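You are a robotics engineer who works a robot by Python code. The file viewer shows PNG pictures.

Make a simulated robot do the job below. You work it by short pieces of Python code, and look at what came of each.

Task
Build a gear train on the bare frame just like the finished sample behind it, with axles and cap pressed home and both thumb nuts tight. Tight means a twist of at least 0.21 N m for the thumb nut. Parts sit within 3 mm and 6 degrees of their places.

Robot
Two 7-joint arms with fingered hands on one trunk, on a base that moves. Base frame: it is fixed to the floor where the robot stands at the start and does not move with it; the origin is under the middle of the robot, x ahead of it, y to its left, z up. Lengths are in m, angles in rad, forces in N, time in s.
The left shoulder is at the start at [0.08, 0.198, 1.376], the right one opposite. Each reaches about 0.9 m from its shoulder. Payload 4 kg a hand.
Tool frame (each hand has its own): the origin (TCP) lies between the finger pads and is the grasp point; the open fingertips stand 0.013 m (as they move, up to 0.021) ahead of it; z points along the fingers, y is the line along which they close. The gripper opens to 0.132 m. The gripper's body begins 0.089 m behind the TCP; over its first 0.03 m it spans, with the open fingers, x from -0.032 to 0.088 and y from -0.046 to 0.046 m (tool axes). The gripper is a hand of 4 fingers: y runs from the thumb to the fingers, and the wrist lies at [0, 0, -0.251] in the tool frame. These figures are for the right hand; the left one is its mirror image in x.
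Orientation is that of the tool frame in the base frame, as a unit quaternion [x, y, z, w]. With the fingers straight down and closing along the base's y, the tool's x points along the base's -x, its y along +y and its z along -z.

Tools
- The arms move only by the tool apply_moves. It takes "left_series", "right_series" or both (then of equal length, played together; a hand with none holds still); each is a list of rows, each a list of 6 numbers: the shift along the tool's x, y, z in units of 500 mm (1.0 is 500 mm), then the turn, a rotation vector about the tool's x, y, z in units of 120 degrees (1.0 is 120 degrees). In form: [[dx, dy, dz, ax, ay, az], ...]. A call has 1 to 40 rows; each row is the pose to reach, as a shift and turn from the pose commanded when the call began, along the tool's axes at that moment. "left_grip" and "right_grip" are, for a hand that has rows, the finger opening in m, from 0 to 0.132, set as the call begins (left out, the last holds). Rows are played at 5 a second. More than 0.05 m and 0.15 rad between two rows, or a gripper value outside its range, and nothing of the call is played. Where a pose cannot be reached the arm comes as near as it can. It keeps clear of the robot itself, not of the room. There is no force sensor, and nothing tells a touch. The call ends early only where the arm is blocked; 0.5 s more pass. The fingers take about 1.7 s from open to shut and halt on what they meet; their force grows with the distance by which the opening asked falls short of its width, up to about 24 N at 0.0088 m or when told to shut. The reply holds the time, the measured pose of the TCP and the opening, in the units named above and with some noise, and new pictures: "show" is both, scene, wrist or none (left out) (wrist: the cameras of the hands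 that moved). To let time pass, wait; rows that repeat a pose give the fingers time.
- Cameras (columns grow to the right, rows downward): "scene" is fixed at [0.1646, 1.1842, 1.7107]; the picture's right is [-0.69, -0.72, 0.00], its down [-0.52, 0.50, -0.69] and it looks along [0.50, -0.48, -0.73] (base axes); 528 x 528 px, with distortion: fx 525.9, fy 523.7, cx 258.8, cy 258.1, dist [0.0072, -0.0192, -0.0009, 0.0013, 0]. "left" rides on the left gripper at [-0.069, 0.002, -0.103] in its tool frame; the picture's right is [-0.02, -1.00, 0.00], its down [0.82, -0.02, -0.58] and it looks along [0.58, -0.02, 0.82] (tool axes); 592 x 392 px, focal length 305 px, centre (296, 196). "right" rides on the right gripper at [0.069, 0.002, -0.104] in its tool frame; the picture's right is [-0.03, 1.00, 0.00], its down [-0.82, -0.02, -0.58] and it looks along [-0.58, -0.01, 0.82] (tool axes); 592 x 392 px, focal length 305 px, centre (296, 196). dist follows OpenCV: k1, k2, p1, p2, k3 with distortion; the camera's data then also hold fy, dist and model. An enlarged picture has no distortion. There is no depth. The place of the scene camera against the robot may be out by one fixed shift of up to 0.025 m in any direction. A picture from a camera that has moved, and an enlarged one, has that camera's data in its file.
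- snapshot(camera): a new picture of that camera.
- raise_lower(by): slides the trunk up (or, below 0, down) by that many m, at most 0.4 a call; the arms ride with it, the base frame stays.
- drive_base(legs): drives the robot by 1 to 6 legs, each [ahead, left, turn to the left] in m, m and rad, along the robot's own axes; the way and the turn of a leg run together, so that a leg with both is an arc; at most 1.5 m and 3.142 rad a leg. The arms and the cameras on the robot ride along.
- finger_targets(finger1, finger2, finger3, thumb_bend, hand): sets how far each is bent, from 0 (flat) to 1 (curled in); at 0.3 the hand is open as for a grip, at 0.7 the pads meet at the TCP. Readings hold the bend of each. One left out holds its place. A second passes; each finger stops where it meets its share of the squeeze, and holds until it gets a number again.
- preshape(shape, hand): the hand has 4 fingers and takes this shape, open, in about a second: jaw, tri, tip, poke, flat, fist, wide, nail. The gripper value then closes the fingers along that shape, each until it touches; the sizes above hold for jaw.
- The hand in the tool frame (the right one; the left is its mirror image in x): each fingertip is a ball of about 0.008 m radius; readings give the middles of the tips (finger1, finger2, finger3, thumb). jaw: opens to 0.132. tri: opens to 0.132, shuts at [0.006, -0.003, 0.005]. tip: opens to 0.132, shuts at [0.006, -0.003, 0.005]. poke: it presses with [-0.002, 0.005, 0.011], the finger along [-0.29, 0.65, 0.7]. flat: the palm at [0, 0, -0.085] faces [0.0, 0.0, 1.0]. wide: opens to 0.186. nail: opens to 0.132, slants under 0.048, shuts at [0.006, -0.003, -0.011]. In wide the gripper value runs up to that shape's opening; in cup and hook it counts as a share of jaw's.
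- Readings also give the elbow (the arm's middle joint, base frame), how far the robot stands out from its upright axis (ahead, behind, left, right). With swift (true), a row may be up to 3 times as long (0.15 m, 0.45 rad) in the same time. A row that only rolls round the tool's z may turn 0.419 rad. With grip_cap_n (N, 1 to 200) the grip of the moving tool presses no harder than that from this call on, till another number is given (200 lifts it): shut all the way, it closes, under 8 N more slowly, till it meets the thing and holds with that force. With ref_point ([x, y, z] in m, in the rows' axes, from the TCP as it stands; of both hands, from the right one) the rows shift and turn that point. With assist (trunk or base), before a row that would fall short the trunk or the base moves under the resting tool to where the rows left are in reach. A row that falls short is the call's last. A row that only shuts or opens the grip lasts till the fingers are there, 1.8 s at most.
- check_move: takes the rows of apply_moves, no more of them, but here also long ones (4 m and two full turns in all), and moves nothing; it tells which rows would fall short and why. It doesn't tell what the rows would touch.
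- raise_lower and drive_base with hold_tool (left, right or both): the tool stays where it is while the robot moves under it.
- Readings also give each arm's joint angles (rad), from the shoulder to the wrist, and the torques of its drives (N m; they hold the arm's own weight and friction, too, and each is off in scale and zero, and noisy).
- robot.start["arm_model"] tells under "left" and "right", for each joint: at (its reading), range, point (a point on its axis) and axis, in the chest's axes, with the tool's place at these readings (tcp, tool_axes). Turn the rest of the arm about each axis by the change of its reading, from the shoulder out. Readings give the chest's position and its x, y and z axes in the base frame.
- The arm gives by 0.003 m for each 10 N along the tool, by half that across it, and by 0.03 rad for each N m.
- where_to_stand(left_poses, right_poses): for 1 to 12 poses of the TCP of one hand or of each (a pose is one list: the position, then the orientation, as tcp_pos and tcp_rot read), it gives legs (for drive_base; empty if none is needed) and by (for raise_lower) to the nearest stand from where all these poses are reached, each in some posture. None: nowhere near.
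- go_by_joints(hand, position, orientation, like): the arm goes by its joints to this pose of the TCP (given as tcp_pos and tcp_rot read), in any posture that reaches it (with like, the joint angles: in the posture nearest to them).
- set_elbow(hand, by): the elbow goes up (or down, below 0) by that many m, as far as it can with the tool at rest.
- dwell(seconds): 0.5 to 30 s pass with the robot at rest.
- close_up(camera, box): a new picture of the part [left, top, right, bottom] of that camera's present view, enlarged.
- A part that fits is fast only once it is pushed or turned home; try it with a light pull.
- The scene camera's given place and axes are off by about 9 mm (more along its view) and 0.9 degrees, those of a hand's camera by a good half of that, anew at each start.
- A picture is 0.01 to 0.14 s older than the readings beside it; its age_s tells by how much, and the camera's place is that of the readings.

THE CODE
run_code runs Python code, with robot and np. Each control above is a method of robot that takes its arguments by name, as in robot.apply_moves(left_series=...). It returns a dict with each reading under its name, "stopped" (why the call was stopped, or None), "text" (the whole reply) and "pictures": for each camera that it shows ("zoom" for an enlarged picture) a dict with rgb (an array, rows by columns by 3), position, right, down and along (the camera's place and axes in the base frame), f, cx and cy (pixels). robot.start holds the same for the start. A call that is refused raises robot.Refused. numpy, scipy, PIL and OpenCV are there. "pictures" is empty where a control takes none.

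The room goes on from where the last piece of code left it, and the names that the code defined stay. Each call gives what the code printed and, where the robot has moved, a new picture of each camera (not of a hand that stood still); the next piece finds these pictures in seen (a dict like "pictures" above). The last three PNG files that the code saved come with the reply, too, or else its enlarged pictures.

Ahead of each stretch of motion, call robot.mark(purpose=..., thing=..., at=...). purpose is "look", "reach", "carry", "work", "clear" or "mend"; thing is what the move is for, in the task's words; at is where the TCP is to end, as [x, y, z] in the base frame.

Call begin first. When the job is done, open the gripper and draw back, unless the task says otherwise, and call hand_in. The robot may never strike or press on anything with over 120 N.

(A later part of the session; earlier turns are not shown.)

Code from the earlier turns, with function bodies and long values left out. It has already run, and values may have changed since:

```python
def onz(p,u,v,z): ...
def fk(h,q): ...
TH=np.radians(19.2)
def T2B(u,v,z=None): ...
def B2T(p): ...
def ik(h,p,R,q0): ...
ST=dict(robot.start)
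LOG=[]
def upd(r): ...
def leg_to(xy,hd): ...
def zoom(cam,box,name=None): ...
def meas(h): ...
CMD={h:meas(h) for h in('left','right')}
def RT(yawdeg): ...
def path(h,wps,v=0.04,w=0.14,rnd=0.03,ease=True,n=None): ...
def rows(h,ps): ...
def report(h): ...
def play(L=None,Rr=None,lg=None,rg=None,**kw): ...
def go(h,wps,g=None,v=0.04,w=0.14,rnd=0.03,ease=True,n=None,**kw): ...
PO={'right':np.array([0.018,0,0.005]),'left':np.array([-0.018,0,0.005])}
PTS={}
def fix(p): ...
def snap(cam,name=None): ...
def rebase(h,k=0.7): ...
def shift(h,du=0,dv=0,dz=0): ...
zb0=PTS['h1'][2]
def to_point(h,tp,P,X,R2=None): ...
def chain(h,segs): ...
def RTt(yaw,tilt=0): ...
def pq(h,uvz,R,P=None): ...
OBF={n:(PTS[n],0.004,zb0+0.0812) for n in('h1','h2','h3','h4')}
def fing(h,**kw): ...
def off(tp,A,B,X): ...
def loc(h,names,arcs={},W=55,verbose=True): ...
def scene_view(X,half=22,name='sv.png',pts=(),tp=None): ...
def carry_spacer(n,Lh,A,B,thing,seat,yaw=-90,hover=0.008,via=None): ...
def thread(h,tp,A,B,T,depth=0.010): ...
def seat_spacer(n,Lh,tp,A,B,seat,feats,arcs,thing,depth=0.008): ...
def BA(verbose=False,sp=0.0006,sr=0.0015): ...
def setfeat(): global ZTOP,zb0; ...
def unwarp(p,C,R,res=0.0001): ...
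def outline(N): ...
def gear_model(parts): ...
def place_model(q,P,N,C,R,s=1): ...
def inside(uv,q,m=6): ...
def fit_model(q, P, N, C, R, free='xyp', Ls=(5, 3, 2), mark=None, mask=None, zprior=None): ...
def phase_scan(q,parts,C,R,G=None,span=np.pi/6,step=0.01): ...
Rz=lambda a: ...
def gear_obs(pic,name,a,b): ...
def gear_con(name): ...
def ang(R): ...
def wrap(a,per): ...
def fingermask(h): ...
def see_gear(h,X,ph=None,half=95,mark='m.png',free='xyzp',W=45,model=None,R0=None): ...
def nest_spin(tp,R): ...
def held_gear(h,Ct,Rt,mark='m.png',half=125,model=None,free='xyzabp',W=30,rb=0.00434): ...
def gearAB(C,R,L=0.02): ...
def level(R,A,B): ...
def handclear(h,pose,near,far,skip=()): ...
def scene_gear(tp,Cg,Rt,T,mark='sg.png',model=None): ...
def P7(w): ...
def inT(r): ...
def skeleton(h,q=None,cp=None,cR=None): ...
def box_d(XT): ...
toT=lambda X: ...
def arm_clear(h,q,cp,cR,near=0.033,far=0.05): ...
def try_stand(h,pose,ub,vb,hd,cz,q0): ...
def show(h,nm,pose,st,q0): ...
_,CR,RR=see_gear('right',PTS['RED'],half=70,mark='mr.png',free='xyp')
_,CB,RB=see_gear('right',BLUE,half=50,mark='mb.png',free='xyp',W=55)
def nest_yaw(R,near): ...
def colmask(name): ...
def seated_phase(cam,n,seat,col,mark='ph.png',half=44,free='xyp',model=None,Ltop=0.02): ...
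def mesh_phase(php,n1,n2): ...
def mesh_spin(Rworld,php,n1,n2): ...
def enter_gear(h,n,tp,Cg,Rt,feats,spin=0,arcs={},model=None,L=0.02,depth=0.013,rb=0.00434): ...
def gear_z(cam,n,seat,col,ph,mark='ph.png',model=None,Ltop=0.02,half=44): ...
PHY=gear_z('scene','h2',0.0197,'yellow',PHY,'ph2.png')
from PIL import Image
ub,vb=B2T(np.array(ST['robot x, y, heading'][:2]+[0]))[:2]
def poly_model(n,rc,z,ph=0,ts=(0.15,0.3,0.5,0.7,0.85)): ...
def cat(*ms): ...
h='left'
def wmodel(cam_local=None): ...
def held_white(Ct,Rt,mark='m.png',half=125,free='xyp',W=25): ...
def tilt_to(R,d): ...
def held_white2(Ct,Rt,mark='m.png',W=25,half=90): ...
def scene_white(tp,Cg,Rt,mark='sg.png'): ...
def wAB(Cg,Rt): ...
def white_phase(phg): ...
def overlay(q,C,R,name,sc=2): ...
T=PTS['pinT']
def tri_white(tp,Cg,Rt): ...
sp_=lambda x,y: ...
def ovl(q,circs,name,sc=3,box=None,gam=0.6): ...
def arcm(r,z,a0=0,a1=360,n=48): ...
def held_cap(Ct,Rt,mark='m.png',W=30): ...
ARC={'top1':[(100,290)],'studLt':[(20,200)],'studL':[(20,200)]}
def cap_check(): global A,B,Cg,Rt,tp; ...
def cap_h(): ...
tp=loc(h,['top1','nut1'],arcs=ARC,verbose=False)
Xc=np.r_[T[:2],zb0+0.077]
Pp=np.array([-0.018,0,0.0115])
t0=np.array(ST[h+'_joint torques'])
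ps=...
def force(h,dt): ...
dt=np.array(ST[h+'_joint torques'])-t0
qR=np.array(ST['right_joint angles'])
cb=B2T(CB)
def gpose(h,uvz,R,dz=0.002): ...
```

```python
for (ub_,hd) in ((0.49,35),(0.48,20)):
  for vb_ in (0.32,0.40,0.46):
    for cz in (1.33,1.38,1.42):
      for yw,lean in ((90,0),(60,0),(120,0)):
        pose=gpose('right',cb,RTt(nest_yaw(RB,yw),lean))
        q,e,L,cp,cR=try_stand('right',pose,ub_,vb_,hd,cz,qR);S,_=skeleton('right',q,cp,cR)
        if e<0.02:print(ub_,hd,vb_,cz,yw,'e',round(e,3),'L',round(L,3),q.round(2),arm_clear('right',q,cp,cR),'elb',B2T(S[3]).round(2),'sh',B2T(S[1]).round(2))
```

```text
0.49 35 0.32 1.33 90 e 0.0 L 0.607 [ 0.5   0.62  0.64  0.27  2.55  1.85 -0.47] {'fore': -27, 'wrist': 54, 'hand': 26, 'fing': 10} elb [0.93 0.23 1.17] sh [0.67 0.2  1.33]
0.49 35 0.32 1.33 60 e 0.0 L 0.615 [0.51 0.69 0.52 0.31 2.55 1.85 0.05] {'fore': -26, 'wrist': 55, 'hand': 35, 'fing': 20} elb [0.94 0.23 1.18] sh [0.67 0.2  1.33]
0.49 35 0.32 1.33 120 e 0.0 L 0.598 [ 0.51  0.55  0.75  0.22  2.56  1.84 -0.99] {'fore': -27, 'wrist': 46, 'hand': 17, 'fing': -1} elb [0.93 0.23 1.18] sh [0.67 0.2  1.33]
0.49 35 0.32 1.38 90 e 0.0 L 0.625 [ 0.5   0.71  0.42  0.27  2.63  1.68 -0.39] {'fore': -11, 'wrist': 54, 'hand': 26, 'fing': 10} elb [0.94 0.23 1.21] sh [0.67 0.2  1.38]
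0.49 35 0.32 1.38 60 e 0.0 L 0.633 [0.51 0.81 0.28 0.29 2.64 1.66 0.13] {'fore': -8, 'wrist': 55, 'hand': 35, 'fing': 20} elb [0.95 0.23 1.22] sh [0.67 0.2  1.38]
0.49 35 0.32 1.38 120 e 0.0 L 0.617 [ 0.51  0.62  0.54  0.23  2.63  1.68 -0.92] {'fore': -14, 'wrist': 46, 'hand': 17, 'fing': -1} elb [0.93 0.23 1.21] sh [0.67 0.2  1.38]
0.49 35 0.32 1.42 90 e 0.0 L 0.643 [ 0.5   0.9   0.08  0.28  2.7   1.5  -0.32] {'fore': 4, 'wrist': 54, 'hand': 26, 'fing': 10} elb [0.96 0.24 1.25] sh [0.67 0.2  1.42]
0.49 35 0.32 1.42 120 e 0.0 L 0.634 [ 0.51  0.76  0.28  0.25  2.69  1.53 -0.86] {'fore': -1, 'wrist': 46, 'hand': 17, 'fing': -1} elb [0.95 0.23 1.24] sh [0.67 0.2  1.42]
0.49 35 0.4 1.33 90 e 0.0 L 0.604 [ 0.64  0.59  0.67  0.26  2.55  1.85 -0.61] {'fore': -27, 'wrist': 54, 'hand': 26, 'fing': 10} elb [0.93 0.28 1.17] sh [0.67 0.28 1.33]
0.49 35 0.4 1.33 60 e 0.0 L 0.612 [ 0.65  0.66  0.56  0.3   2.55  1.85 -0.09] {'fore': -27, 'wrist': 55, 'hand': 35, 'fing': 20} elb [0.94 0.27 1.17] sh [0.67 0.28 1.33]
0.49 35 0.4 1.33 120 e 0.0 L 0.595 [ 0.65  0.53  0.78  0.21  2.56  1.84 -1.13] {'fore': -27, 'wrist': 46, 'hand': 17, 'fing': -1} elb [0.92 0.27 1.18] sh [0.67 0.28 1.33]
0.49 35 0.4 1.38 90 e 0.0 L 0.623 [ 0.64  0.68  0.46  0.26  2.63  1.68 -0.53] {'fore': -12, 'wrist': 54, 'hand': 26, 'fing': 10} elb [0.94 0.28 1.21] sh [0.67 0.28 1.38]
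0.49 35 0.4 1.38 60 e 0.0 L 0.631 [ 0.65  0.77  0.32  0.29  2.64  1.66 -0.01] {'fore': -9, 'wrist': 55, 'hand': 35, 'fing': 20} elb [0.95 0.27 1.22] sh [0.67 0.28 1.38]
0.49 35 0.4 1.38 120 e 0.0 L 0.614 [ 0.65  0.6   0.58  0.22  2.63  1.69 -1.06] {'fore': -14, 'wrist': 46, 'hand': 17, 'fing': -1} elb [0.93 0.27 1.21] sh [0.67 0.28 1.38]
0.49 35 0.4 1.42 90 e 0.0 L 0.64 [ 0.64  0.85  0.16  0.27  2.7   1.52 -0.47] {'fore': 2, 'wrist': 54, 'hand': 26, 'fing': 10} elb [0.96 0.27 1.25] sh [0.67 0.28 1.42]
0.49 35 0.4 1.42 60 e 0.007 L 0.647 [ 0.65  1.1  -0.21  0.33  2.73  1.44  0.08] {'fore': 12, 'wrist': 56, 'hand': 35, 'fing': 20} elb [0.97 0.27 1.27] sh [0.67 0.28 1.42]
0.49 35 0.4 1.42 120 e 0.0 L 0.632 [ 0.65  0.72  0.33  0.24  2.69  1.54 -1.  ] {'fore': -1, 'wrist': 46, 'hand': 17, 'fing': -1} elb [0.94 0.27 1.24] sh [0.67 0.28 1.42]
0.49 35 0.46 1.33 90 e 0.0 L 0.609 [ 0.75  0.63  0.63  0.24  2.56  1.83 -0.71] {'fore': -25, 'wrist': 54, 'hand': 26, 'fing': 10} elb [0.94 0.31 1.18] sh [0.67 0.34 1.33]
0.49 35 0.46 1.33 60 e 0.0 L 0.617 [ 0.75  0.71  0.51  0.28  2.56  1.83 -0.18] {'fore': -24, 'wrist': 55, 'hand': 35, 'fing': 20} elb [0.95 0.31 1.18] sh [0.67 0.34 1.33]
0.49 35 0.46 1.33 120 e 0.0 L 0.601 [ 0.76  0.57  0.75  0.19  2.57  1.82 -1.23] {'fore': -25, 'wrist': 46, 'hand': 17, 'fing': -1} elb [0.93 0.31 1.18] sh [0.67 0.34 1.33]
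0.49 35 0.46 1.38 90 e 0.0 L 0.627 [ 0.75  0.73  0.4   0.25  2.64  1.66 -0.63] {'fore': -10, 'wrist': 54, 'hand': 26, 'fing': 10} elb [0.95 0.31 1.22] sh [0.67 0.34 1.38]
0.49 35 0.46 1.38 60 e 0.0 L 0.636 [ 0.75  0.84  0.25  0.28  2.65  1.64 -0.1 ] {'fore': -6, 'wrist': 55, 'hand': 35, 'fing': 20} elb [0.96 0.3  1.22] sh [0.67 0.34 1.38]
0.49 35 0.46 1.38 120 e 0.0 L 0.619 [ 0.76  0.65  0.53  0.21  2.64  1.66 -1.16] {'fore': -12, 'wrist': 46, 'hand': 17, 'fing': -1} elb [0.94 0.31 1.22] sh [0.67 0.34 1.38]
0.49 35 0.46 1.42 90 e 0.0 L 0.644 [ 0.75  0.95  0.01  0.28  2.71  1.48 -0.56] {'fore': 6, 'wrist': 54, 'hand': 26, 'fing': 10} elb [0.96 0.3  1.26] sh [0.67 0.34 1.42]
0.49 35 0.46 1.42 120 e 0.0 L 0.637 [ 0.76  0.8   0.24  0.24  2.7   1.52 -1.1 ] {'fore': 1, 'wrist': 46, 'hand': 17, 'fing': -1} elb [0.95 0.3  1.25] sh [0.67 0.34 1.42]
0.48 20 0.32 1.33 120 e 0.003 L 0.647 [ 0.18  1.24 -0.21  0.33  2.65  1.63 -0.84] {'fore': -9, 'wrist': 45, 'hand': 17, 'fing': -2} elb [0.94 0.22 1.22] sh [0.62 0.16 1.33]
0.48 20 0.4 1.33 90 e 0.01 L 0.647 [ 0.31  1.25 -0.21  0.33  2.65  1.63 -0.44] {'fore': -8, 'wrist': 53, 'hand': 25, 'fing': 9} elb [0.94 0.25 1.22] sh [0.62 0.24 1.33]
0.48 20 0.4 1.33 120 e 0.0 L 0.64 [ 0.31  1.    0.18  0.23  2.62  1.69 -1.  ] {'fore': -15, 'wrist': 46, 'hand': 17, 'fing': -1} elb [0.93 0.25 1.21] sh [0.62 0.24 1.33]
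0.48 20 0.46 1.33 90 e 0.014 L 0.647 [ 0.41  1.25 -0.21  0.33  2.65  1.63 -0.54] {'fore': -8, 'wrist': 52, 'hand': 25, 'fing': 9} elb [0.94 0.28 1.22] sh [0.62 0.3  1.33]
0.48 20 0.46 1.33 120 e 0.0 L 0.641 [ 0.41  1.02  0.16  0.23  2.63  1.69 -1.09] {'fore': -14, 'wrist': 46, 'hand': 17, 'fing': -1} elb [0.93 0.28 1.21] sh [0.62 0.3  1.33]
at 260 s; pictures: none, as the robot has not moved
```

```python
out=[]
for hd in (35,45,55):
  ub_=0.622-0.02-(0.04*np.cos(np.radians(hd))+0.12*np.sin(np.radians(hd)))
  for vb_ in (-0.06,-0.03,0.0,0.03):
    for cz in (1.16,1.20,1.24):
      for yw,lean in ((90,20),(90,25),(60,20),(60,28)):
        pose=gpose('right',cb,RTt(nest_yaw(RB,yw),lean))
        q,e,L,cp,cR=try_stand('right',pose,ub_,vb_,hd,cz,qR);S,_=skeleton('right',q,cp,cR);c=arm_clear('right',q,cp,cR)
        if e<0.003 and L<0.636:out.append((c['fore'],hd,round(ub_,3),vb_,cz,yw,lean,round(L,3),q.round(2),c,B2T(S[3]).round(2)))
for o_ in sorted(out,key=lambda x:-x[0])[:28]:print(*o_)
print(robot.where_to_stand(right_poses=[P7(gpose('right',cb,RTt(89.5,22)))])['text'])
```

```text
36 45 0.489 -0.06 1.16 90 25 0.628 [ 0.29  1.17 -0.03  0.71  2.86  1.99 -0.09] {'fore': 36, 'wrist': 60, 'hand': 26, 'fing': 10} [0.97 0.01 1.06]
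32 35 0.5 0.0 1.16 90 25 0.621 [ 0.16  1.04  0.23  0.58  2.86  2.01 -0.14] {'fore': 32, 'wrist': 60, 'hand': 26, 'fing': 10} [0.96 0.02 1.06]
32 45 0.489 -0.03 1.16 90 25 0.614 [ 0.33  0.95  0.39  0.51  2.86  2.01 -0.14] {'fore': 32, 'wrist': 60, 'hand': 26, 'fing': 10} [0.96 0.02 1.06]
32 45 0.489 -0.03 1.2 90 25 0.619 [ 0.33  1.08 -0.09  0.85  2.86  2.01 -0.14] {'fore': 32, 'wrist': 60, 'hand': 26, 'fing': 10} [0.96 0.02 1.06]
32 55 0.481 -0.06 1.16 90 25 0.608 [ 0.51  0.9   0.49  0.46  2.86  2.01 -0.14] {'fore': 32, 'wrist': 60, 'hand': 26, 'fing': 10} [0.96 0.02 1.06]
32 55 0.481 -0.06 1.2 90 25 0.613 [ 0.51  0.95  0.17  0.73  2.86  2.01 -0.14] {'fore': 32, 'wrist': 60, 'hand': 26, 'fing': 10} [0.96 0.02 1.06]
28 35 0.5 0.03 1.16 90 25 0.609 [ 0.2   0.9   0.5   0.45  2.86  2.02 -0.19] {'fore': 28, 'wrist': 60, 'hand': 26, 'fing': 10} [0.96 0.03 1.06]
28 35 0.5 0.03 1.2 90 25 0.614 [ 0.2   0.94  0.18  0.72  2.86  2.03 -0.19] {'fore': 28, 'wrist': 60, 'hand': 26, 'fing': 10} [0.96 0.03 1.06]
28 45 0.489 0.0 1.16 90 25 0.602 [ 0.38  0.84  0.6   0.4   2.86  2.02 -0.19] {'fore': 28, 'wrist': 60, 'hand': 26, 'fing': 10} [0.96 0.03 1.06]
28 45 0.489 0.0 1.2 90 25 0.607 [ 0.38  0.85  0.34  0.64  2.86  2.02 -0.19] {'fore': 28, 'wrist': 60, 'hand': 26, 'fing': 10} [0.96 0.03 1.06]
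28 55 0.481 -0.03 1.16 90 25 0.596 [ 0.56  0.79  0.68  0.36  2.86  2.03 -0.19] {'fore': 28, 'wrist': 60, 'hand': 26, 'fing': 10} [0.96 0.04 1.06]
28 55 0.481 -0.03 1.2 90 25 0.601 [ 0.56  0.79  0.45  0.6   2.86  2.03 -0.19] {'fore': 28, 'wrist': 60, 'hand': 26, 'fing': 10} [0.96 0.04 1.06]
23 45 0.489 0.03 1.16 90 25 0.591 [ 0.42  0.75  0.76  0.32  2.86  2.04 -0.24] {'fore': 23, 'wrist': 60, 'hand': 26, 'fing': 10} [0.95 0.05 1.06]
23 45 0.489 0.03 1.2 90 25 0.595 [ 0.42  0.74  0.55  0.54  2.86  2.04 -0.24] {'fore': 23, 'wrist': 60, 'hand': 26, 'fing': 10} [0.95 0.05 1.06]
23 45 0.489 0.03 1.24 90 25 0.603 [ 0.42  0.84  0.15  0.85  2.86  2.04 -0.24] {'fore': 23, 'wrist': 60, 'hand': 26, 'fing': 10} [0.95 0.05 1.06]
23 55 0.481 0.0 1.16 90 25 0.585 [ 0.6   0.71  0.81  0.33  2.85  2.06 -0.25] {'fore': 23, 'wrist': 60, 'hand': 26, 'fing': 10} [0.95 0.05 1.06]
23 55 0.481 0.0 1.2 90 25 0.59 [ 0.6   0.69  0.63  0.51  2.86  2.04 -0.25] {'fore': 23, 'wrist': 60, 'hand': 26, 'fing': 10} [0.95 0.05 1.06]
23 55 0.481 0.0 1.24 90 25 0.597 [ 0.6   0.76  0.29  0.79  2.86  2.04 -0.25] {'fore': 23, 'wrist': 60, 'hand': 26, 'fing': 10} [0.95 0.05 1.06]
17 35 0.5 0.0 1.16 90 20 0.631 [ 0.13  1.12  0.34  0.26  2.84  1.89 -0.09] {'fore': 17, 'wrist': 56, 'hand': 26, 'fing': 10} [0.96 0.03 1.11]
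17 35 0.5 0.0 1.2 90 20 0.635 [ 0.13  1.11  0.19  0.39  2.86  1.85 -0.08] {'fore': 17, 'wrist': 56, 'hand': 26, 'fing': 10} [0.96 0.03 1.12]
17 45 0.489 -0.03 1.16 90 20 0.624 [ 0.3   1.04  0.44  0.26  2.82  1.92 -0.1 ] {'fore': 17, 'wrist': 56, 'hand': 26, 'fing': 10} [0.96 0.03 1.1 ]
17 45 0.489 -0.03 1.2 90 20 0.628 [ 0.3   1.02  0.36  0.31  2.86  1.84 -0.08] {'fore': 17, 'wrist': 56, 'hand': 26, 'fing': 10} [0.96 0.03 1.12]
17 45 0.489 -0.03 1.24 90 20 0.634 [ 0.3   1.11 -0.06  0.63  2.86  1.84 -0.08] {'fore': 17, 'wrist': 56, 'hand': 26, 'fing': 10} [0.96 0.03 1.12]
17 55 0.481 0.03 1.16 90 25 0.575 [ 0.65  0.65  0.88  0.34  2.83  2.12 -0.32] {'fore': 17, 'wrist': 60, 'hand': 26, 'fing': 10} [0.95 0.06 1.05]
17 55 0.481 0.03 1.2 90 25 0.58 [ 0.65  0.61  0.77  0.43  2.86  2.06 -0.3 ] {'fore': 17, 'wrist': 60, 'hand': 26, 'fing': 10} [0.95 0.06 1.07]
17 55 0.481 0.03 1.24 90 25 0.588 [ 0.65  0.64  0.49  0.69  2.86  2.06 -0.3 ] {'fore': 17, 'wrist': 60, 'hand': 26, 'fing': 10} [0.95 0.06 1.07]
16 55 0.481 -0.06 1.16 90 20 0.618 [ 0.48  0.98  0.52  0.27  2.81  1.95 -0.11] {'fore': 16, 'wrist': 56, 'hand': 26, 'fing': 10} [0.96 0.04 1.09]
16 55 0.481 -0.06 1.2 90 20 0.622 [ 0.48  0.96  0.46  0.28  2.86  1.85 -0.09] {'fore': 16, 'wrist': 56, 'hand': 26, 'fing': 10} [0.96 0.03 1.11]
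legs: [[0.15, 0.0, 0.0], [0.0, 0.0, 0.262]]
by: -0.2
at 260 s; pictures: scene
```

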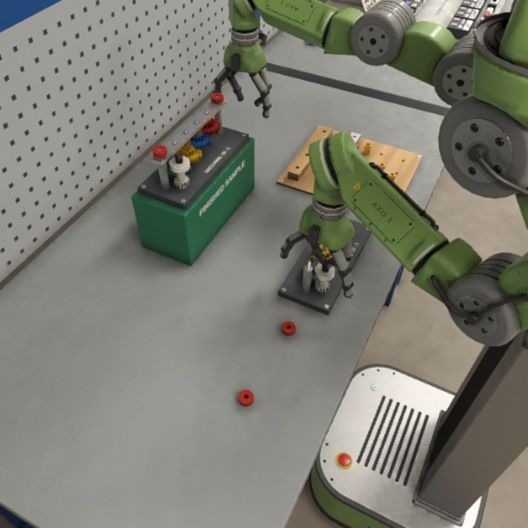

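```python
so=np.array([l['stands out'] for l in LOG if 'stands out' in l]);print(so.min(0),so[0],len(so))
p=fix(snap('scene'));x,y,hd=ST['robot x, y, heading']
for nm,uv in (('front-left top',(316,452)),('left side top',(380,515)),('front edge top',(345,380)),('front right',(385,367)),('left low',(345,510)),('front low',(311,480))):
    print(nm,[(z,(Rz(-hd)@(onz(p,*uv,z)-[x,y,0]))[:2].round(3).tolist()) for z in (0.05,0.2,0.3)])
z=zoom('scene',[290,290,528,528]);Image.fromarray(z['rgb']).save('b.png')
```

```text
[0.502 0.275 0.275 0.282] [0.656 0.275 0.607 0.283] 144
front-left top [(0.05, [0.239, 0.057]), (0.2, [0.226, 0.12]), (0.3, [0.217, 0.162])]
left side top [(0.05, [-0.004, 0.143]), (0.2, [0.005, 0.198]), (0.3, [0.011, 0.234])]
front edge top [(0.05, [0.252, -0.228]), (0.2, [0.237, -0.14]), (0.3, [0.228, -0.081])]
front right [(0.05, [0.144, -0.345]), (0.2, [0.139, -0.246]), (0.3, [0.136, -0.18])]
left low [(0.05, [0.093, 0.178]), (0.2, [0.093, 0.23]), (0.3, [0.093, 0.264])]
front low [(0.05, [0.217, 0.145]), (0.2, [0.206, 0.2]), (0.3, [0.199, 0.236])]
at 260 s; pictures: b.png
```

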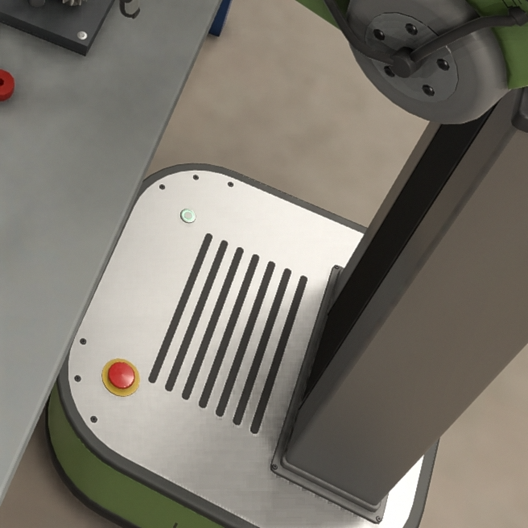

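```python
STB=(0.485,-0.01,45)
rebase('right',1.0);q=qR
for f in (0.33,0.66,1):
    q=show('right',f'drive {f}',CMD['right'],(ub+(STB[0]-ub)*f,vb+(STB[1]-vb)*f,45*f,1.385),q)
for cz in (1.32,1.26,1.20): q=show('right',f'cz {cz}',CMD['right'],STB+(cz,),q)
ywb=nest_yaw(RB,90);RL=RTt(ywb,24)
for nm,uvz in (('pre',(1.236,0.12,0.93)),('hover',(cb[0],cb[1],0.90)),('grasp',(cb[0],cb[1],0.869)),('out',(1.23,0.08,0.92)),('mid',(0.95,0.1,0.99)),('h3 hover',(0.7785,0.289,0.975)),('h3 seat',(0.7785,0.289,0.915))):
    for cz in ((1.20,) if nm[0]!='h' or nm=='hover' else (1.20,1.30,1.38)):
        q,e,L,cp,cR=try_stand('right',pq('right',uvz,RL),*STB,cz,q);print(nm,cz,round(e,3),round(L,3),q.round(2),arm_clear('right',q,cp,cR),B2T(skeleton('right',q,cp,cR)[0][3]).round(2))
h='left'
ps=path(h,[shift(h,0,0,0.05),pq(h,[0.80,0.405,1.03],RT(-102)),pq(h,[0.89,0.51,1.06],RT(-90)),pq(h,[0.86,0.72,1.10],RT(-70))],rnd=0.04);print(len(ps),robot.check_move(left_series=rows(h,ps))['text'][:300])
```

```text
drive 0.33 e 0.0 L 0.521 [ 0.19  0.2   1.29  0.31  2.33  2.26 -0.75]
  drive 0.66 e 0.0 L 0.483 [ 0.29 -0.02  1.46  0.41  2.28  2.34 -0.64]
  drive 1 e 0.0 L 0.465 [ 0.4  -0.13  1.51  0.49  2.25  2.38 -0.51]
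  cz 1.32 e 0.0 L 0.454 [ 0.4  -0.06  1.66  0.37  2.09  2.58 -0.66]
  cz 1.26 e 0.103 L 0.46 [ 0.4   0.09  1.66  0.32  1.85  2.86 -0.91]
  cz 1.2 e 0.326 L 0.485 [ 0.4   0.38  1.66  0.03  1.85  2.86 -0.91]
pre 1.2 0.0 0.568 [ 0.56  0.64  0.95  0.31  2.76  2.24 -0.45] {'fore': 78, 'wrist': 65, 'hand': 64, 'fing': 15} [ 0.94 -0.03  1.11]
hover 1.2 0.0 0.612 [ 0.36  0.91  0.49  0.42  2.86  1.99 -0.16] {'fore': 27, 'wrist': 65, 'hand': 27, 'fing': 10} [0.96 0.03 1.1 ]
grasp 1.2 0.0 0.616 [ 0.36  0.93  0.27  0.62  2.86  1.99 -0.16] {'fore': 26, 'wrist': 61, 'hand': 26, 'fing': 10} [0.96 0.03 1.07]
out 1.2 0.0 0.556 [ 0.63  0.58  0.8   0.64  2.62  2.47 -0.63] {'fore': 84, 'wrist': 71, 'hand': 80, 'fing': 43} [ 0.94 -0.05  1.06]
mid 1.2 0.32 0.26 [ 0.42 -0.8   1.66  1.56  2.33  2.86 -0.59] {'fore': 216, 'wrist': 203, 'hand': 105, 'fing': 28} [ 0.71 -0.08  1.  ]
h3 hover 1.2 0.0 0.31 [-0.47 -0.46  1.53  1.39  1.98  2.86  0.06] {'fore': 253, 'wrist': 261, 'hand': 215, 'fing': 184} [ 0.71 -0.01  1.  ]
h3 hover 1.3 0.0 0.321 [-0.47 -0.44  1.1   1.65  2.32  2.46  0.38] {'fore': 264, 'wrist': 261, 'hand': 215, 'fing': 184} [ 0.7  -0.04  1.04]
h3 hover 1.38 0.0 0.35 [-0.47 -0.45  0.87  1.69  2.54  2.12  0.58] {'fore': 274, 'wrist': 261, 'hand': 215, 'fing': 184} [ 0.69 -0.06  1.09]
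h3 seat 1.2 0.0 0.313 [-0.47 -0.52  1.36  1.5   2.27  2.52  0.34] {'fore': 239, 'wrist': 234, 'hand': 201, 'fing': 183} [ 0.7  -0.03  0.97]
h3 seat 1.3 0.0 0.341 [-0.47 -0.54  1.06  1.59  2.54  2.12  0.58] {'fore': 246, 'wrist': 234, 'hand': 201, 'fing': 183} [ 0.69 -0.06  1.03]
h3 seat 1.38 0.0 0.382 [-0.47 -0.52  0.88  1.55  2.69  1.82  0.71] {'fore': 247, 'wrist': 234, 'hand': 201, 'fing': 183} [ 0.68 -0.08  1.09]
14 left hand would fall short: row 6, 7, 8, 9, 10, 11, 12, 13, 14 (row 6: joint 3, 6 at its end (1 is at the shoulder); short by 0.019 m and 0.035 rad; no clear posture reaches the last pose from here; it does with the base -0.1 m ahead and 0.0 to the left; it does with the tool turned by [0.262, -0.03
at 260 s; pictures: scene
```

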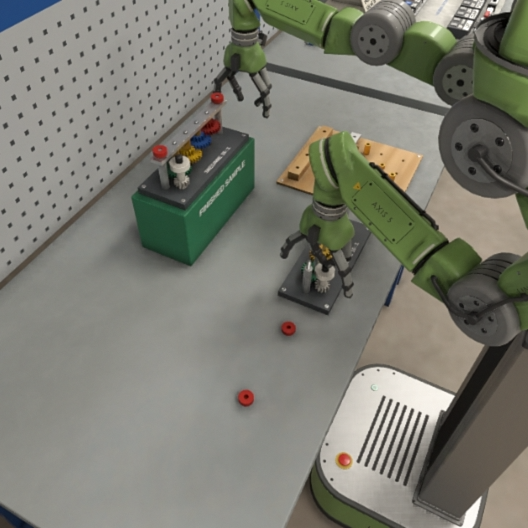

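```python
h='left'
CMD[h]=(CMD[h][0],CMD[h][1])
ps=path(h,[shift(h,0,0,0.045),pq(h,[0.80,0.405,1.0],RT(-102)),pq(h,[0.89,0.51,1.01],RT(-95)),pq(h,[0.88,0.68,1.01],RT(-80)),pq(h,[0.82,0.76,1.01],RT(-70))],rnd=0.04);t=robot.check_move(left_series=rows(h,ps))['text'];print(len(ps),t[:300])
if t.startswith('every'):
    robot.mark(purpose='clear',thing='cap',at=ps[-1][0].tolist())
    r=play(L=ps,lg=0.05)
    if r['stopped']: CMD[h]=meas(h)
    cap_h();scene_view(np.r_[T[:2],0.91],half=44)
    OBF['cap']=(PTS['pinT'].copy(),0.0075,0.9445)
```

```text
15 every row is in reach
left fingertips at the last pose, as now bent (base frame): [[0.532, 0.992, 1.01], [0.56, 1.062, 1.009], [0.445, 0.969, 1.009], [0.521, 0.984, 1.01]]
left T [0.8155 0.7763 1.0128] err mm [ 1.6 -0.6 -2.2] rot [-0.003  0.004 -0.002] w 0.0501 bend [0.55, 0.54, 0.54, 0.55] q [0.75, -0.515, 1.599, 0.85, 0.997, -2.513, 0.592]
scene: cap top over base 77.65 (0.5, 3, 88)
at 264 s; pictures: scene, left, caps.png, sv.png
```

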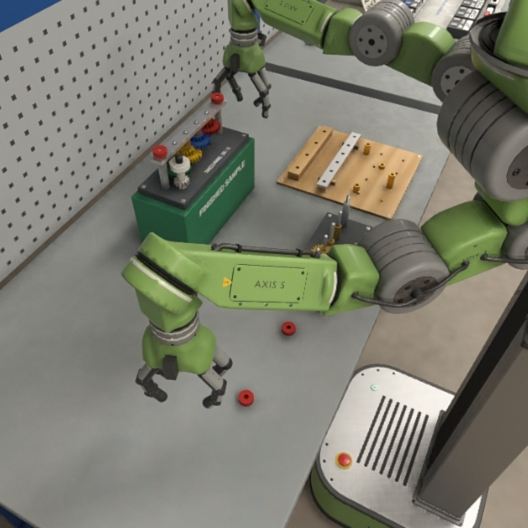

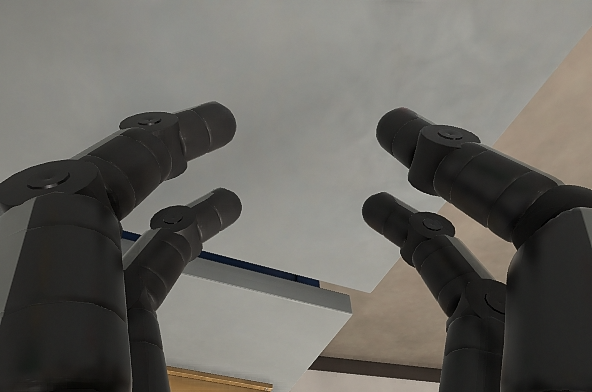

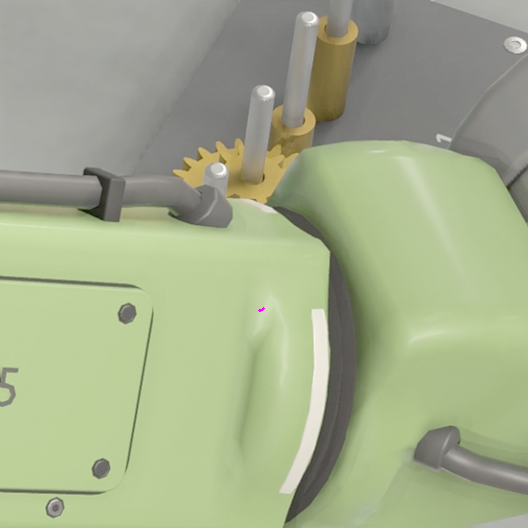

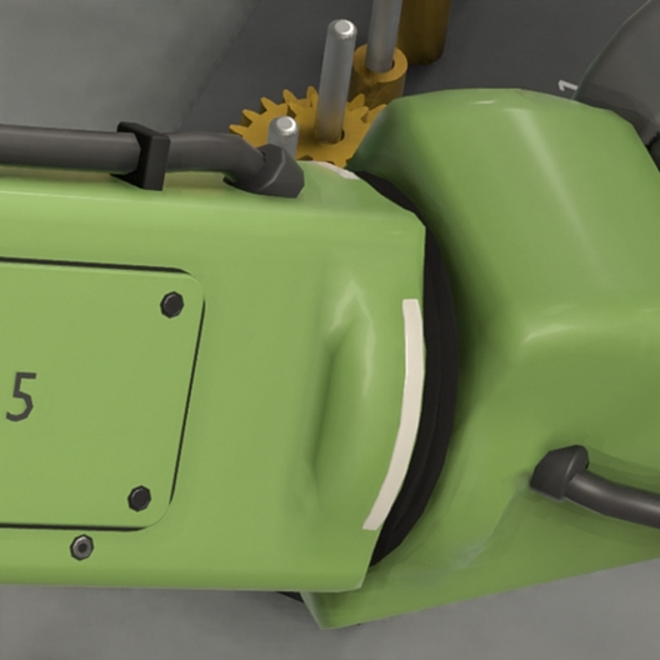

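```python
print(B2T(np.array(ST['left_elbow'])),B2T(np.array(ST['right_elbow'])))
robot.mark(purpose='reach',thing='blue gear',at=gpose('right',cb,RL)[0].tolist())
leg=leg_to(T2B(STB[0],STB[1]),TH+np.radians(45));print(leg)
r=upd(robot.drive_base(legs=[leg],hold_tool='right'));print(r['stopped'],r['text'][:200])
for hh in('left','right'):
    CMD[hh]=meas(hh);rebase(hh,0.5);report(hh)
print(B2T(np.array(ST['robot x, y, heading'][:2]+[0])),np.degrees(ST['robot x, y, heading'][2]-TH),ST['chest position'],ST['stands out'])
```

```text
[0.5945 0.574  1.1895] [0.7943 0.0983 1.2678]
[-0.10224068457238751, -0.32313566306692476, 0.7865013797803595]
None time: 271.8
left_tcp_pos: [0.2054, 0.6726, 1.0141]
left_tcp_rot: [0.053, 0.999, -0.002, 0.0]
left_grip_width: 0.0503
left_shape: jaw
left_bend: [0.55, 0.54, 0.54, 0.55]
left_fingertips: [[-0.0179, 0.0
left T [0.4152 0.5676 1.0141] err mm [-0.1 -0.2  0.2] rot [-0.001  0.    -0.001] w 0.0503 bend [0.55, 0.54, 0.54, 0.55] q [0.75, -0.513, 1.599, 0.848, 0.997, -2.513, 0.593]
right T [1.1022 0.077  1.0263] err mm [-0.   0.1 -0. ] rot [-0.     0.001  0.001] w 0.0307 bend [0.61, 0.36, 0.36, 0.61] q [0.407, -0.119, 1.504, 0.49, 2.246, 2.384, -0.515]
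[ 0.4817 -0.0076  0.    ] 44.91397727513912 [0.4586, 0.1507, 1.3836] [0.574, 0.275, 0.513, 0.449]
at 272 s; pictures: scene, left
```

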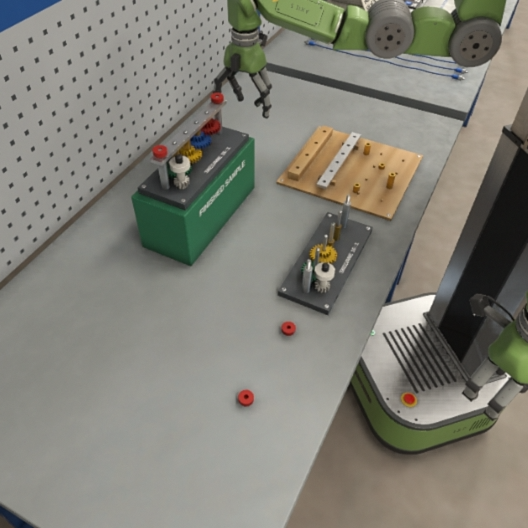

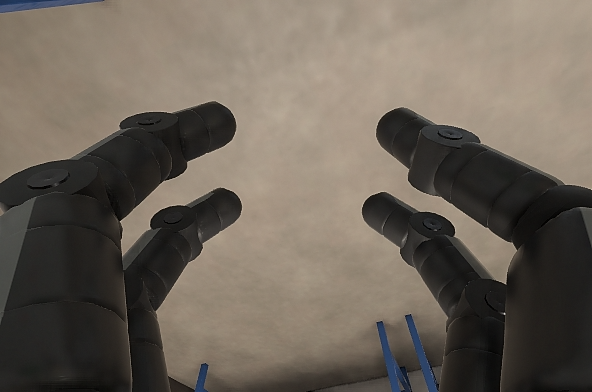

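```python
cap_h();scene_view(np.r_[T[:2],0.91]+T2B(0.02,-0.04,0),half=44)
PHY2=seated_phase('scene','h2',0.0197,'yellow');print(np.degrees(PHY))
h='right'
ps=[pq(h,(1.225,0.08,0.93),RL),pq(h,(cb[0],cb[1],0.90),RL),pq(h,(cb[0],cb[1],0.869),RL)]
print(robot.check_move(right_series=rows(h,ps))['text'])
```

```text
scene: cap top over base 77.46 (0.62, 53, 88)
yellow phase 27.76 off [-0.3 -0.1  0. ] (0.48, 252, 420)
27.69171782903942
right hand would fall short: row 2, 3 (row 2: joint 5 at its end (1 is at the shoulder); short by 0.165 m and 0.0 rad; the last pose is in reach with the trunk moved by -0.1 m; with assist the robot looks for a place from which the rows are in reach)
right fingertips at the last pose, as now bent (base frame): [[1.065, 0.634, 0.869], [1.014, 0.651, 0.884], [1.136, 0.692, 0.884], [1.107, 0.648, 0.869]]
at 272 s; pictures: scene, caps.png, sv.png, ph.png
```

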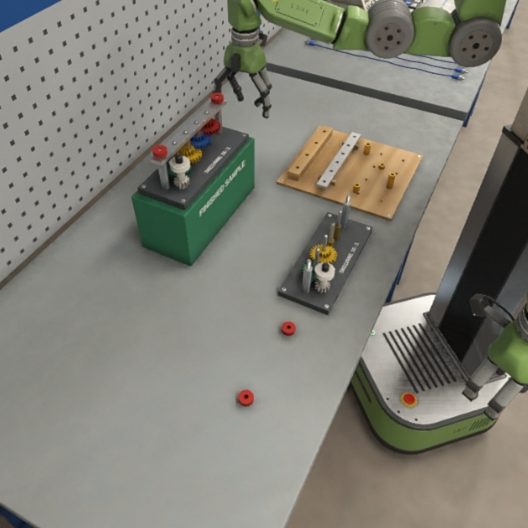

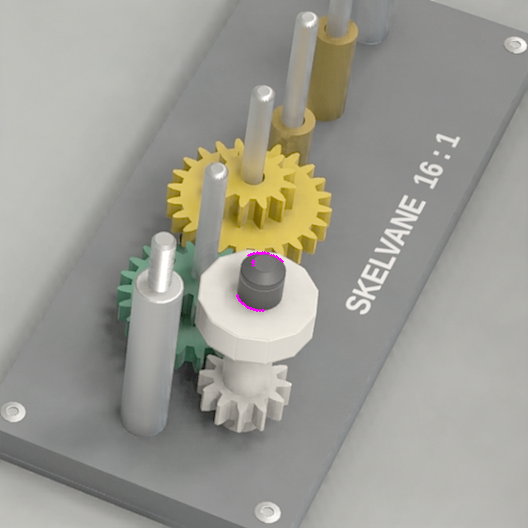

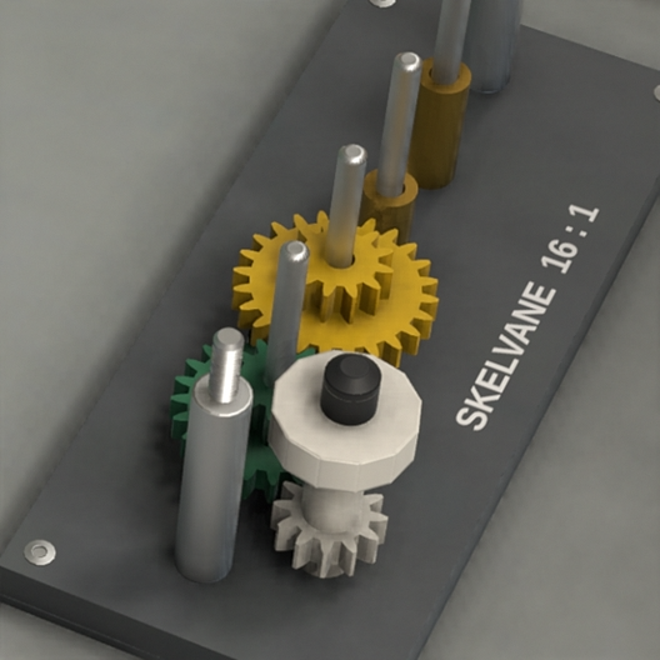

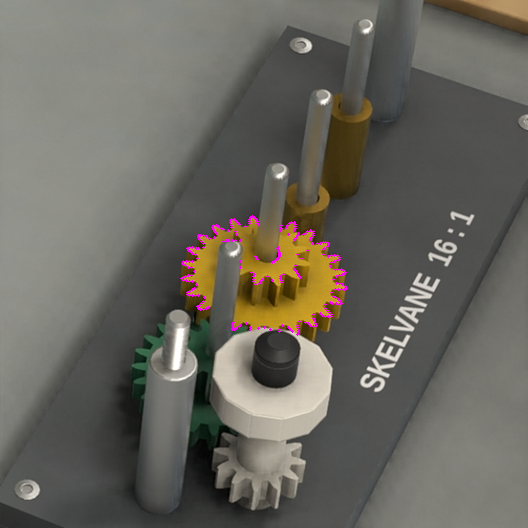

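```python
for dzc in (0.10,0.14,0.18):
    for lean in (22,24):
        R_=RTt(ywb,lean)
        ps=path(h,[pq(h,(1.225,0.08,0.92+dzc),R_),pq(h,(cb[0],cb[1],0.895+dzc),R_),pq(h,(cb[0],cb[1],0.869+dzc),R_)])
        print(dzc,lean,robot.check_move(right_series=rows(h,ps))['text'][:150].split('\n')[0])
```

```text
0.1 22 right hand would fall short: row 9, 10 (row 9: joint 5 at its end (1 is at the shoulder); short by 0.025 m and 0.0 rad; another posture of the arm rea
0.1 24 right hand would fall short: row 8, 9, 10 (row 8: joint 5 at its end (1 is at the shoulder); short by 0.021 m and 0.0 rad; another posture of the arm 
0.14 22 every row is in reach
0.14 24 right hand would fall short: row 9, 10 (row 9: joint 5 at its end (1 is at the shoulder); short by 0.009 m and 0.0 rad; another posture of the arm rea
0.18 22 every row is in reach
0.18 24 every row is in reach
at 272 s; pictures: scene
```

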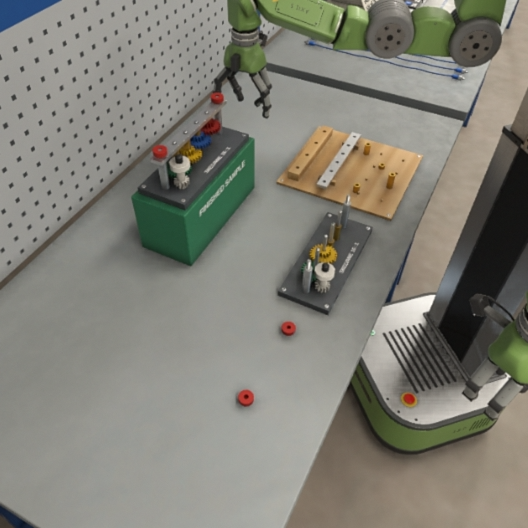

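```python
r=upd(robot.raise_lower(by=-0.075,hold_tool='right'));print(r['stopped'],B2T(meas('right')[0]),ST['chest position'])
if not r['stopped'] and meas('right')[0][2]>1.015:
    r=upd(robot.raise_lower(by=-0.105));print(r['stopped'],B2T(meas('right')[0]),ST['chest position'])
for hh in('left','right'):
    CMD[hh]=meas(hh);rebase(hh,0.5);report(hh)
S,_=skeleton('right');print([B2T(s).round(3).tolist() for s in S])
```

```text
None [1.1018 0.0772 1.0272] [0.4603, 0.151, 1.3421]
None [1.1011 0.0761 0.9232] [0.4593, 0.1501, 1.2392]
left T [0.4134 0.569  0.851 ] err mm [ 0.   0.5 -0.5] rot [ 0.     0.001 -0.   ] w 0.0503 bend [0.55, 0.54, 0.54, 0.55] q [0.752, -0.483, 1.489, 0.923, 0.986, -2.501, 0.583]
right T [1.1011 0.0761 0.9232] err mm [-0.5  0.2  0.3] rot [-0.     0.001  0.001] w 0.0307 bend [0.61, 0.36, 0.36, 0.61] q [0.407, -0.082, 1.581, 0.445, 2.142, 2.524, -0.62]
[[0.678, -0.097, 1.339], [0.678, -0.097, 1.239], [0.665, -0.101, 1.072], [0.824, -0.039, 1.096], [0.92, -0.001, 1.098], [1.1, 0.07, 1.173], [1.1, 0.071, 1.103], [1.101, 0.072, 0.922]]
at 276 s; pictures: scene, right, left
```

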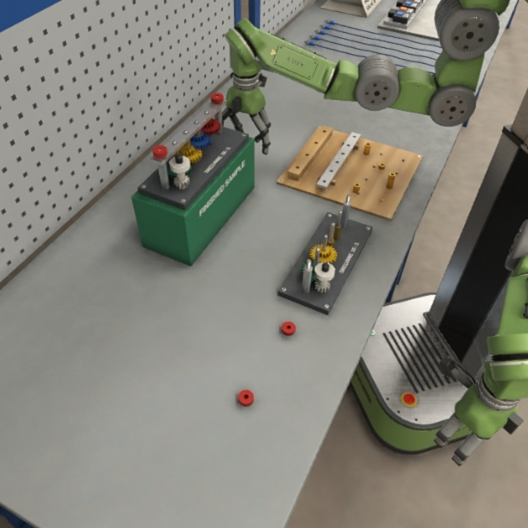

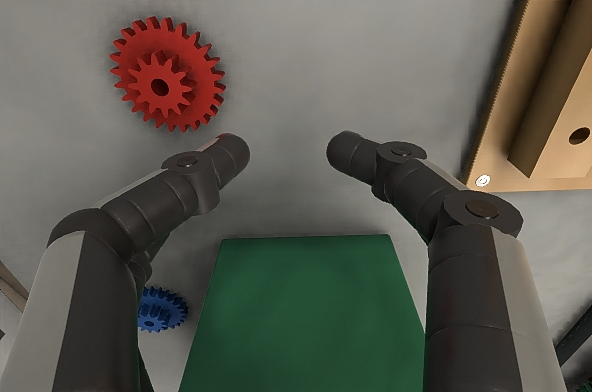

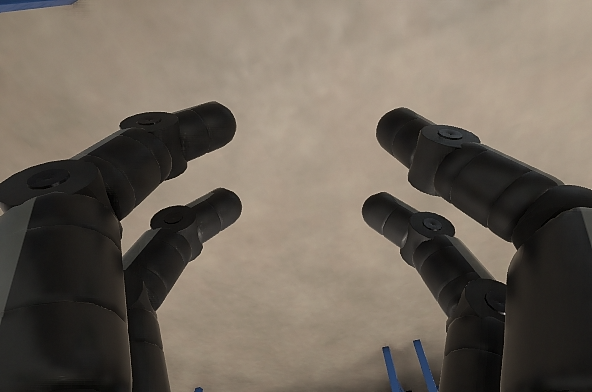

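```python
h='right'
for lean in (22,23,24):
    R_=RTt(ywb,lean)
    ps=path(h,[pq(h,(1.236,0.075,0.925),R_),pq(h,(cb[0],cb[1],0.895),R_),pq(h,(cb[0],cb[1],0.869),R_)])
    print(lean,robot.check_move(right_series=rows(h,ps))['text'][:150].split('\n')[0])
    q=np.array(ST['right_joint angles']);cp=np.array(ST['chest position']);cR=np.array(ST['chest axes']).T
    if lean==22:
      for p_,R2 in ps:
        q,e=ik(h,cR.T@(p_-cp),cR.T@R2,q);print(B2T(p_).round(3),round(e,3),q.round(2),arm_clear(h,q,cp,cR,0.035,0.037))
# box end as seen now
p=fix(snap(h))
for nm,uv,z_ in (('box back corner bottom',(222,239),0.8515),('box front corner bottom',(388,235),0.8515)):print(nm,B2T(onz(p,*uv,z_)))
tpr,CR2,RR2=see_gear(h,CR,ph=ang(RR),free='xyp')
```

```text
22 every row is in reach
[1.115 0.077 0.924] 0.0 [ 0.43 -0.01  1.51  0.44  2.19  2.5  -0.61] {'fore': 88, 'wrist': 75, 'hand': 45, 'fing': 53}
[1.143 0.08  0.927] 0.0 [ 0.48  0.12  1.39  0.44  2.31  2.46 -0.6 ] {'fore': 106, 'wrist': 93, 'hand': 51, 'fing': 51}
[1.178 0.084 0.931] 0.0 [ 0.54  0.28  1.22  0.44  2.46  2.38 -0.57] {'fore': 128, 'wrist': 120, 'hand': 60, 'fing': 49}
[1.212 0.088 0.934] 0.0 [ 0.59  0.45  1.04  0.41  2.62  2.29 -0.54] {'fore': 102, 'wrist': 89, 'hand': 76, 'fing': 47}
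[1.235 0.111 0.933] 0.0 [ 0.58  0.59  0.86  0.4   2.75  2.18 -0.47] {'fore': 78, 'wrist': 65, 'hand': 74, 'fing': 36}
[1.236 0.145 0.927] 0.0 [ 0.53  0.64  0.79  0.4   2.79  2.12 -0.39] {'fore': 78, 'wrist': 65, 'hand': 50, 'fing': 16}
[1.236 0.18  0.921] 0.0 [ 0.47  0.71  0.7   0.39  2.82  2.05 -0.3 ] {'fore': 78, 'wrist': 65, 'hand': 33, 'fing': 12}
[1.236 0.214 0.915] 0.0 [ 0.41  0.79  0.6   0.37  2.85  1.96 -0.22] {'fore': 59, 'wrist': 65, 'hand': 28, 'fing': 12}
[1.236 0.248 0.908] 0.0 [ 0.36  0.92  0.35  0.48  2.86  1.93 -0.16] {'fore': 32, 'wrist': 64, 'hand': 27, 'fing': 12}
[1.236 0.263 0.891] 0.0 [ 0.34  1.08 -0.06  0.73  2.86  1.92 -0.14] {'fore': 20, 'wrist': 62, 'hand': 26, 'fing': 12}
[1.236 0.263 0.88 ] 0.02 [ 0.34  1.14 -0.21  0.81  2.86  1.91 -0.13] {'fore': 19, 'wrist': 56, 'hand': 24, 'fing': 11}
23 right hand would fall short: row 11 (row 11: joint 5 at its end (1 is at the shoulder); short by 0.011 m and 0.0 rad; another posture of the arm reach
24 right hand would fall short: row 10, 11 (row 10: joint 5 at its end (1 is at the shoulder); short by 0.007 m and 0.0 rad; another posture of the arm r
box back corner bottom [1.1611 0.1645 0.8515]
box front corner bottom [1.0332 0.1636 0.8515]
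gear [1.167  0.0434 0.8711] phase 14.6 tilt [0. 0.] (0.69, 257, 420) in tool [ 0.0316 -0.0638  0.0512]
at 276 s; pictures: scene, m.png
```

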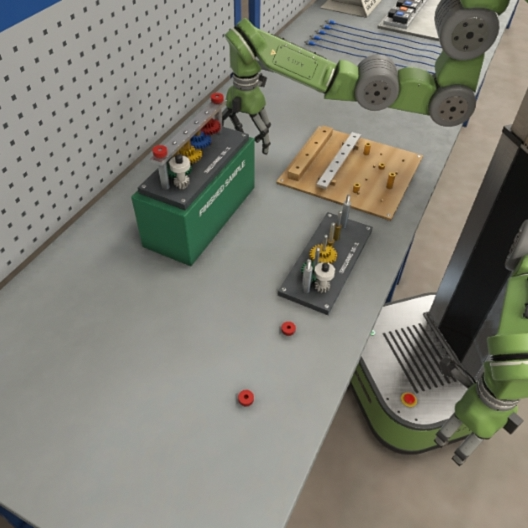

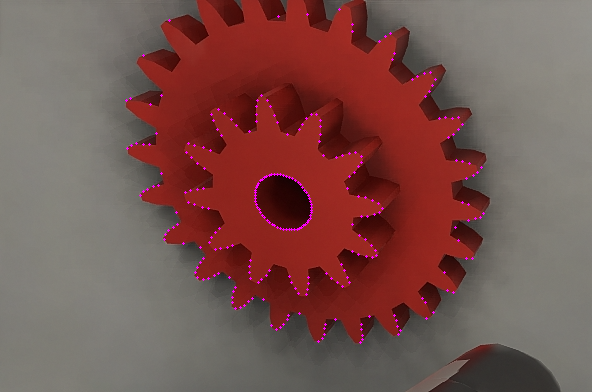

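```python
RL=RTt(ywb,23)
r=go(h,[pq(h,(1.238,0.10,0.948),RL)],grip_cap_n=10)
if not r['stopped']:
    r=upd(robot.raise_lower(by=-0.04));print(r['stopped'],ST['chest position'])
    for hh in('left','right'):
        CMD[hh]=meas(hh);rebase(hh,0.5)
    report(h)
    fing(h,finger1=0.545,thumb_bend=0.545,finger2=0.545,finger3=0.545)
    tp,CB2,RB2=see_gear(h,CB,ph=ang(RB),free='xyp',half=60)
    ps=path(h,[pq(h,(cb[0],cb[1],0.895),RL),pq(h,(cb[0],cb[1],0.869),RL)])
    print(robot.check_move(right_series=rows(h,ps))['text'][:150].split('\n')[0])
```

```text
right T [1.2385 0.1148 0.9594] err mm [ 0.4  0.2 -0.2] rot [-0.002  0.002 -0.005] w 0.0307 bend [0.61, 0.36, 0.36, 0.61] q [0.593, 0.634, 0.869, 0.422, 2.71, 2.293, -0.511]
None [0.4595, 0.1504, 1.1934]
right T [1.2403 0.1132 0.9196] err mm [-0.   0.   0.4] rot [0.    0.001 0.   ] w 0.0307 bend [0.61, 0.36, 0.36, 0.61] q [0.595, 0.63, 0.862, 0.433, 2.714, 2.29, -0.513]
right tips [[0.0175, 0.0345, 0.0052], [-0.0177, 0.0372, 0.0075], [-0.0185, -0.0403, 0.0067], [0.0179, -0.0331, 0.0053]] [0.54, 0.51, 0.5, 0.54] 281.2
gear [1.2361 0.2464 0.8712] phase 4.2 tilt [0. 0.] (0.29, 221, 420) in tool [-0.1027  0.0031  0.0958]
every row is in reach
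at 281 s; pictures: scene, right, left, m.png
```

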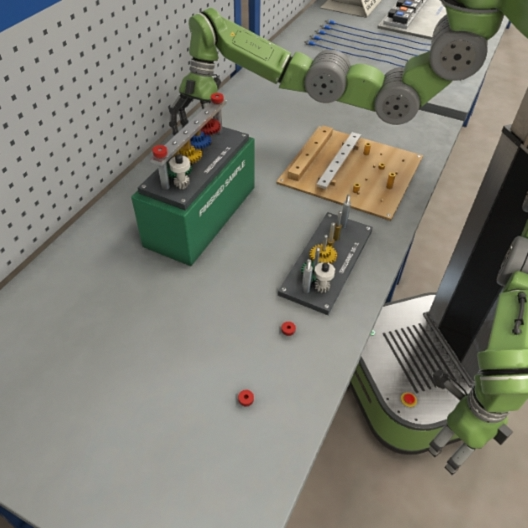

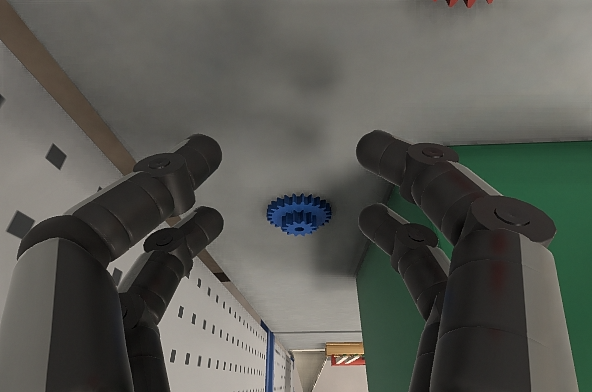

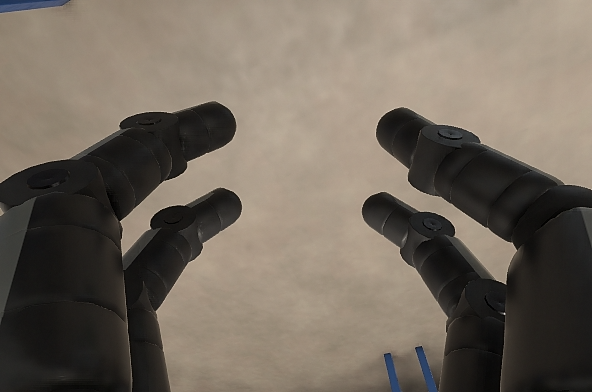

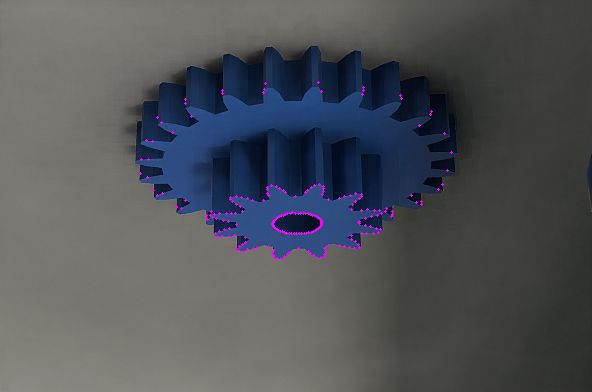

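```python
cb=B2T(CB2);ywb=nest_yaw(RB2,90);RL=RTt(ywb,23)
r=go(h,[pq(h,(cb[0],cb[1]-0.014,0.895),RL)],v=0.03)
print(arm_clear(h,np.array(ST['right_joint angles']),np.array(ST['chest position']),np.array(ST['chest axes']).T,0.034,0.034),ST['chest position'])
tp,CB2,RB2=see_gear(h,CB2,ph=ang(RB2),free='xyzp')
scene_view(T2B(1.11,0.17,1.10),half=60);
```

```text
right T [1.2324 0.2481 0.9057] err mm [-3.7  1.1 -0.9] rot [-0.003  0.001  0.002] w 0.0535 bend [0.54, 0.54, 0.54, 0.54] q [0.37, 0.866, 0.55, 0.421, 2.824, 2.04, -0.206]
{'fore': 34, 'wrist': 65, 'hand': 22, 'fing': 8} [0.4592, 0.1514, 1.1933]
gear [1.2362 0.2496 0.8692] phase 4.7 tilt [0. 0.] (0.71, 221, 420) in tool [ 0.0135 -0.0037  0.0339]
at 283 s; pictures: scene, right, m.png, sv.png
```

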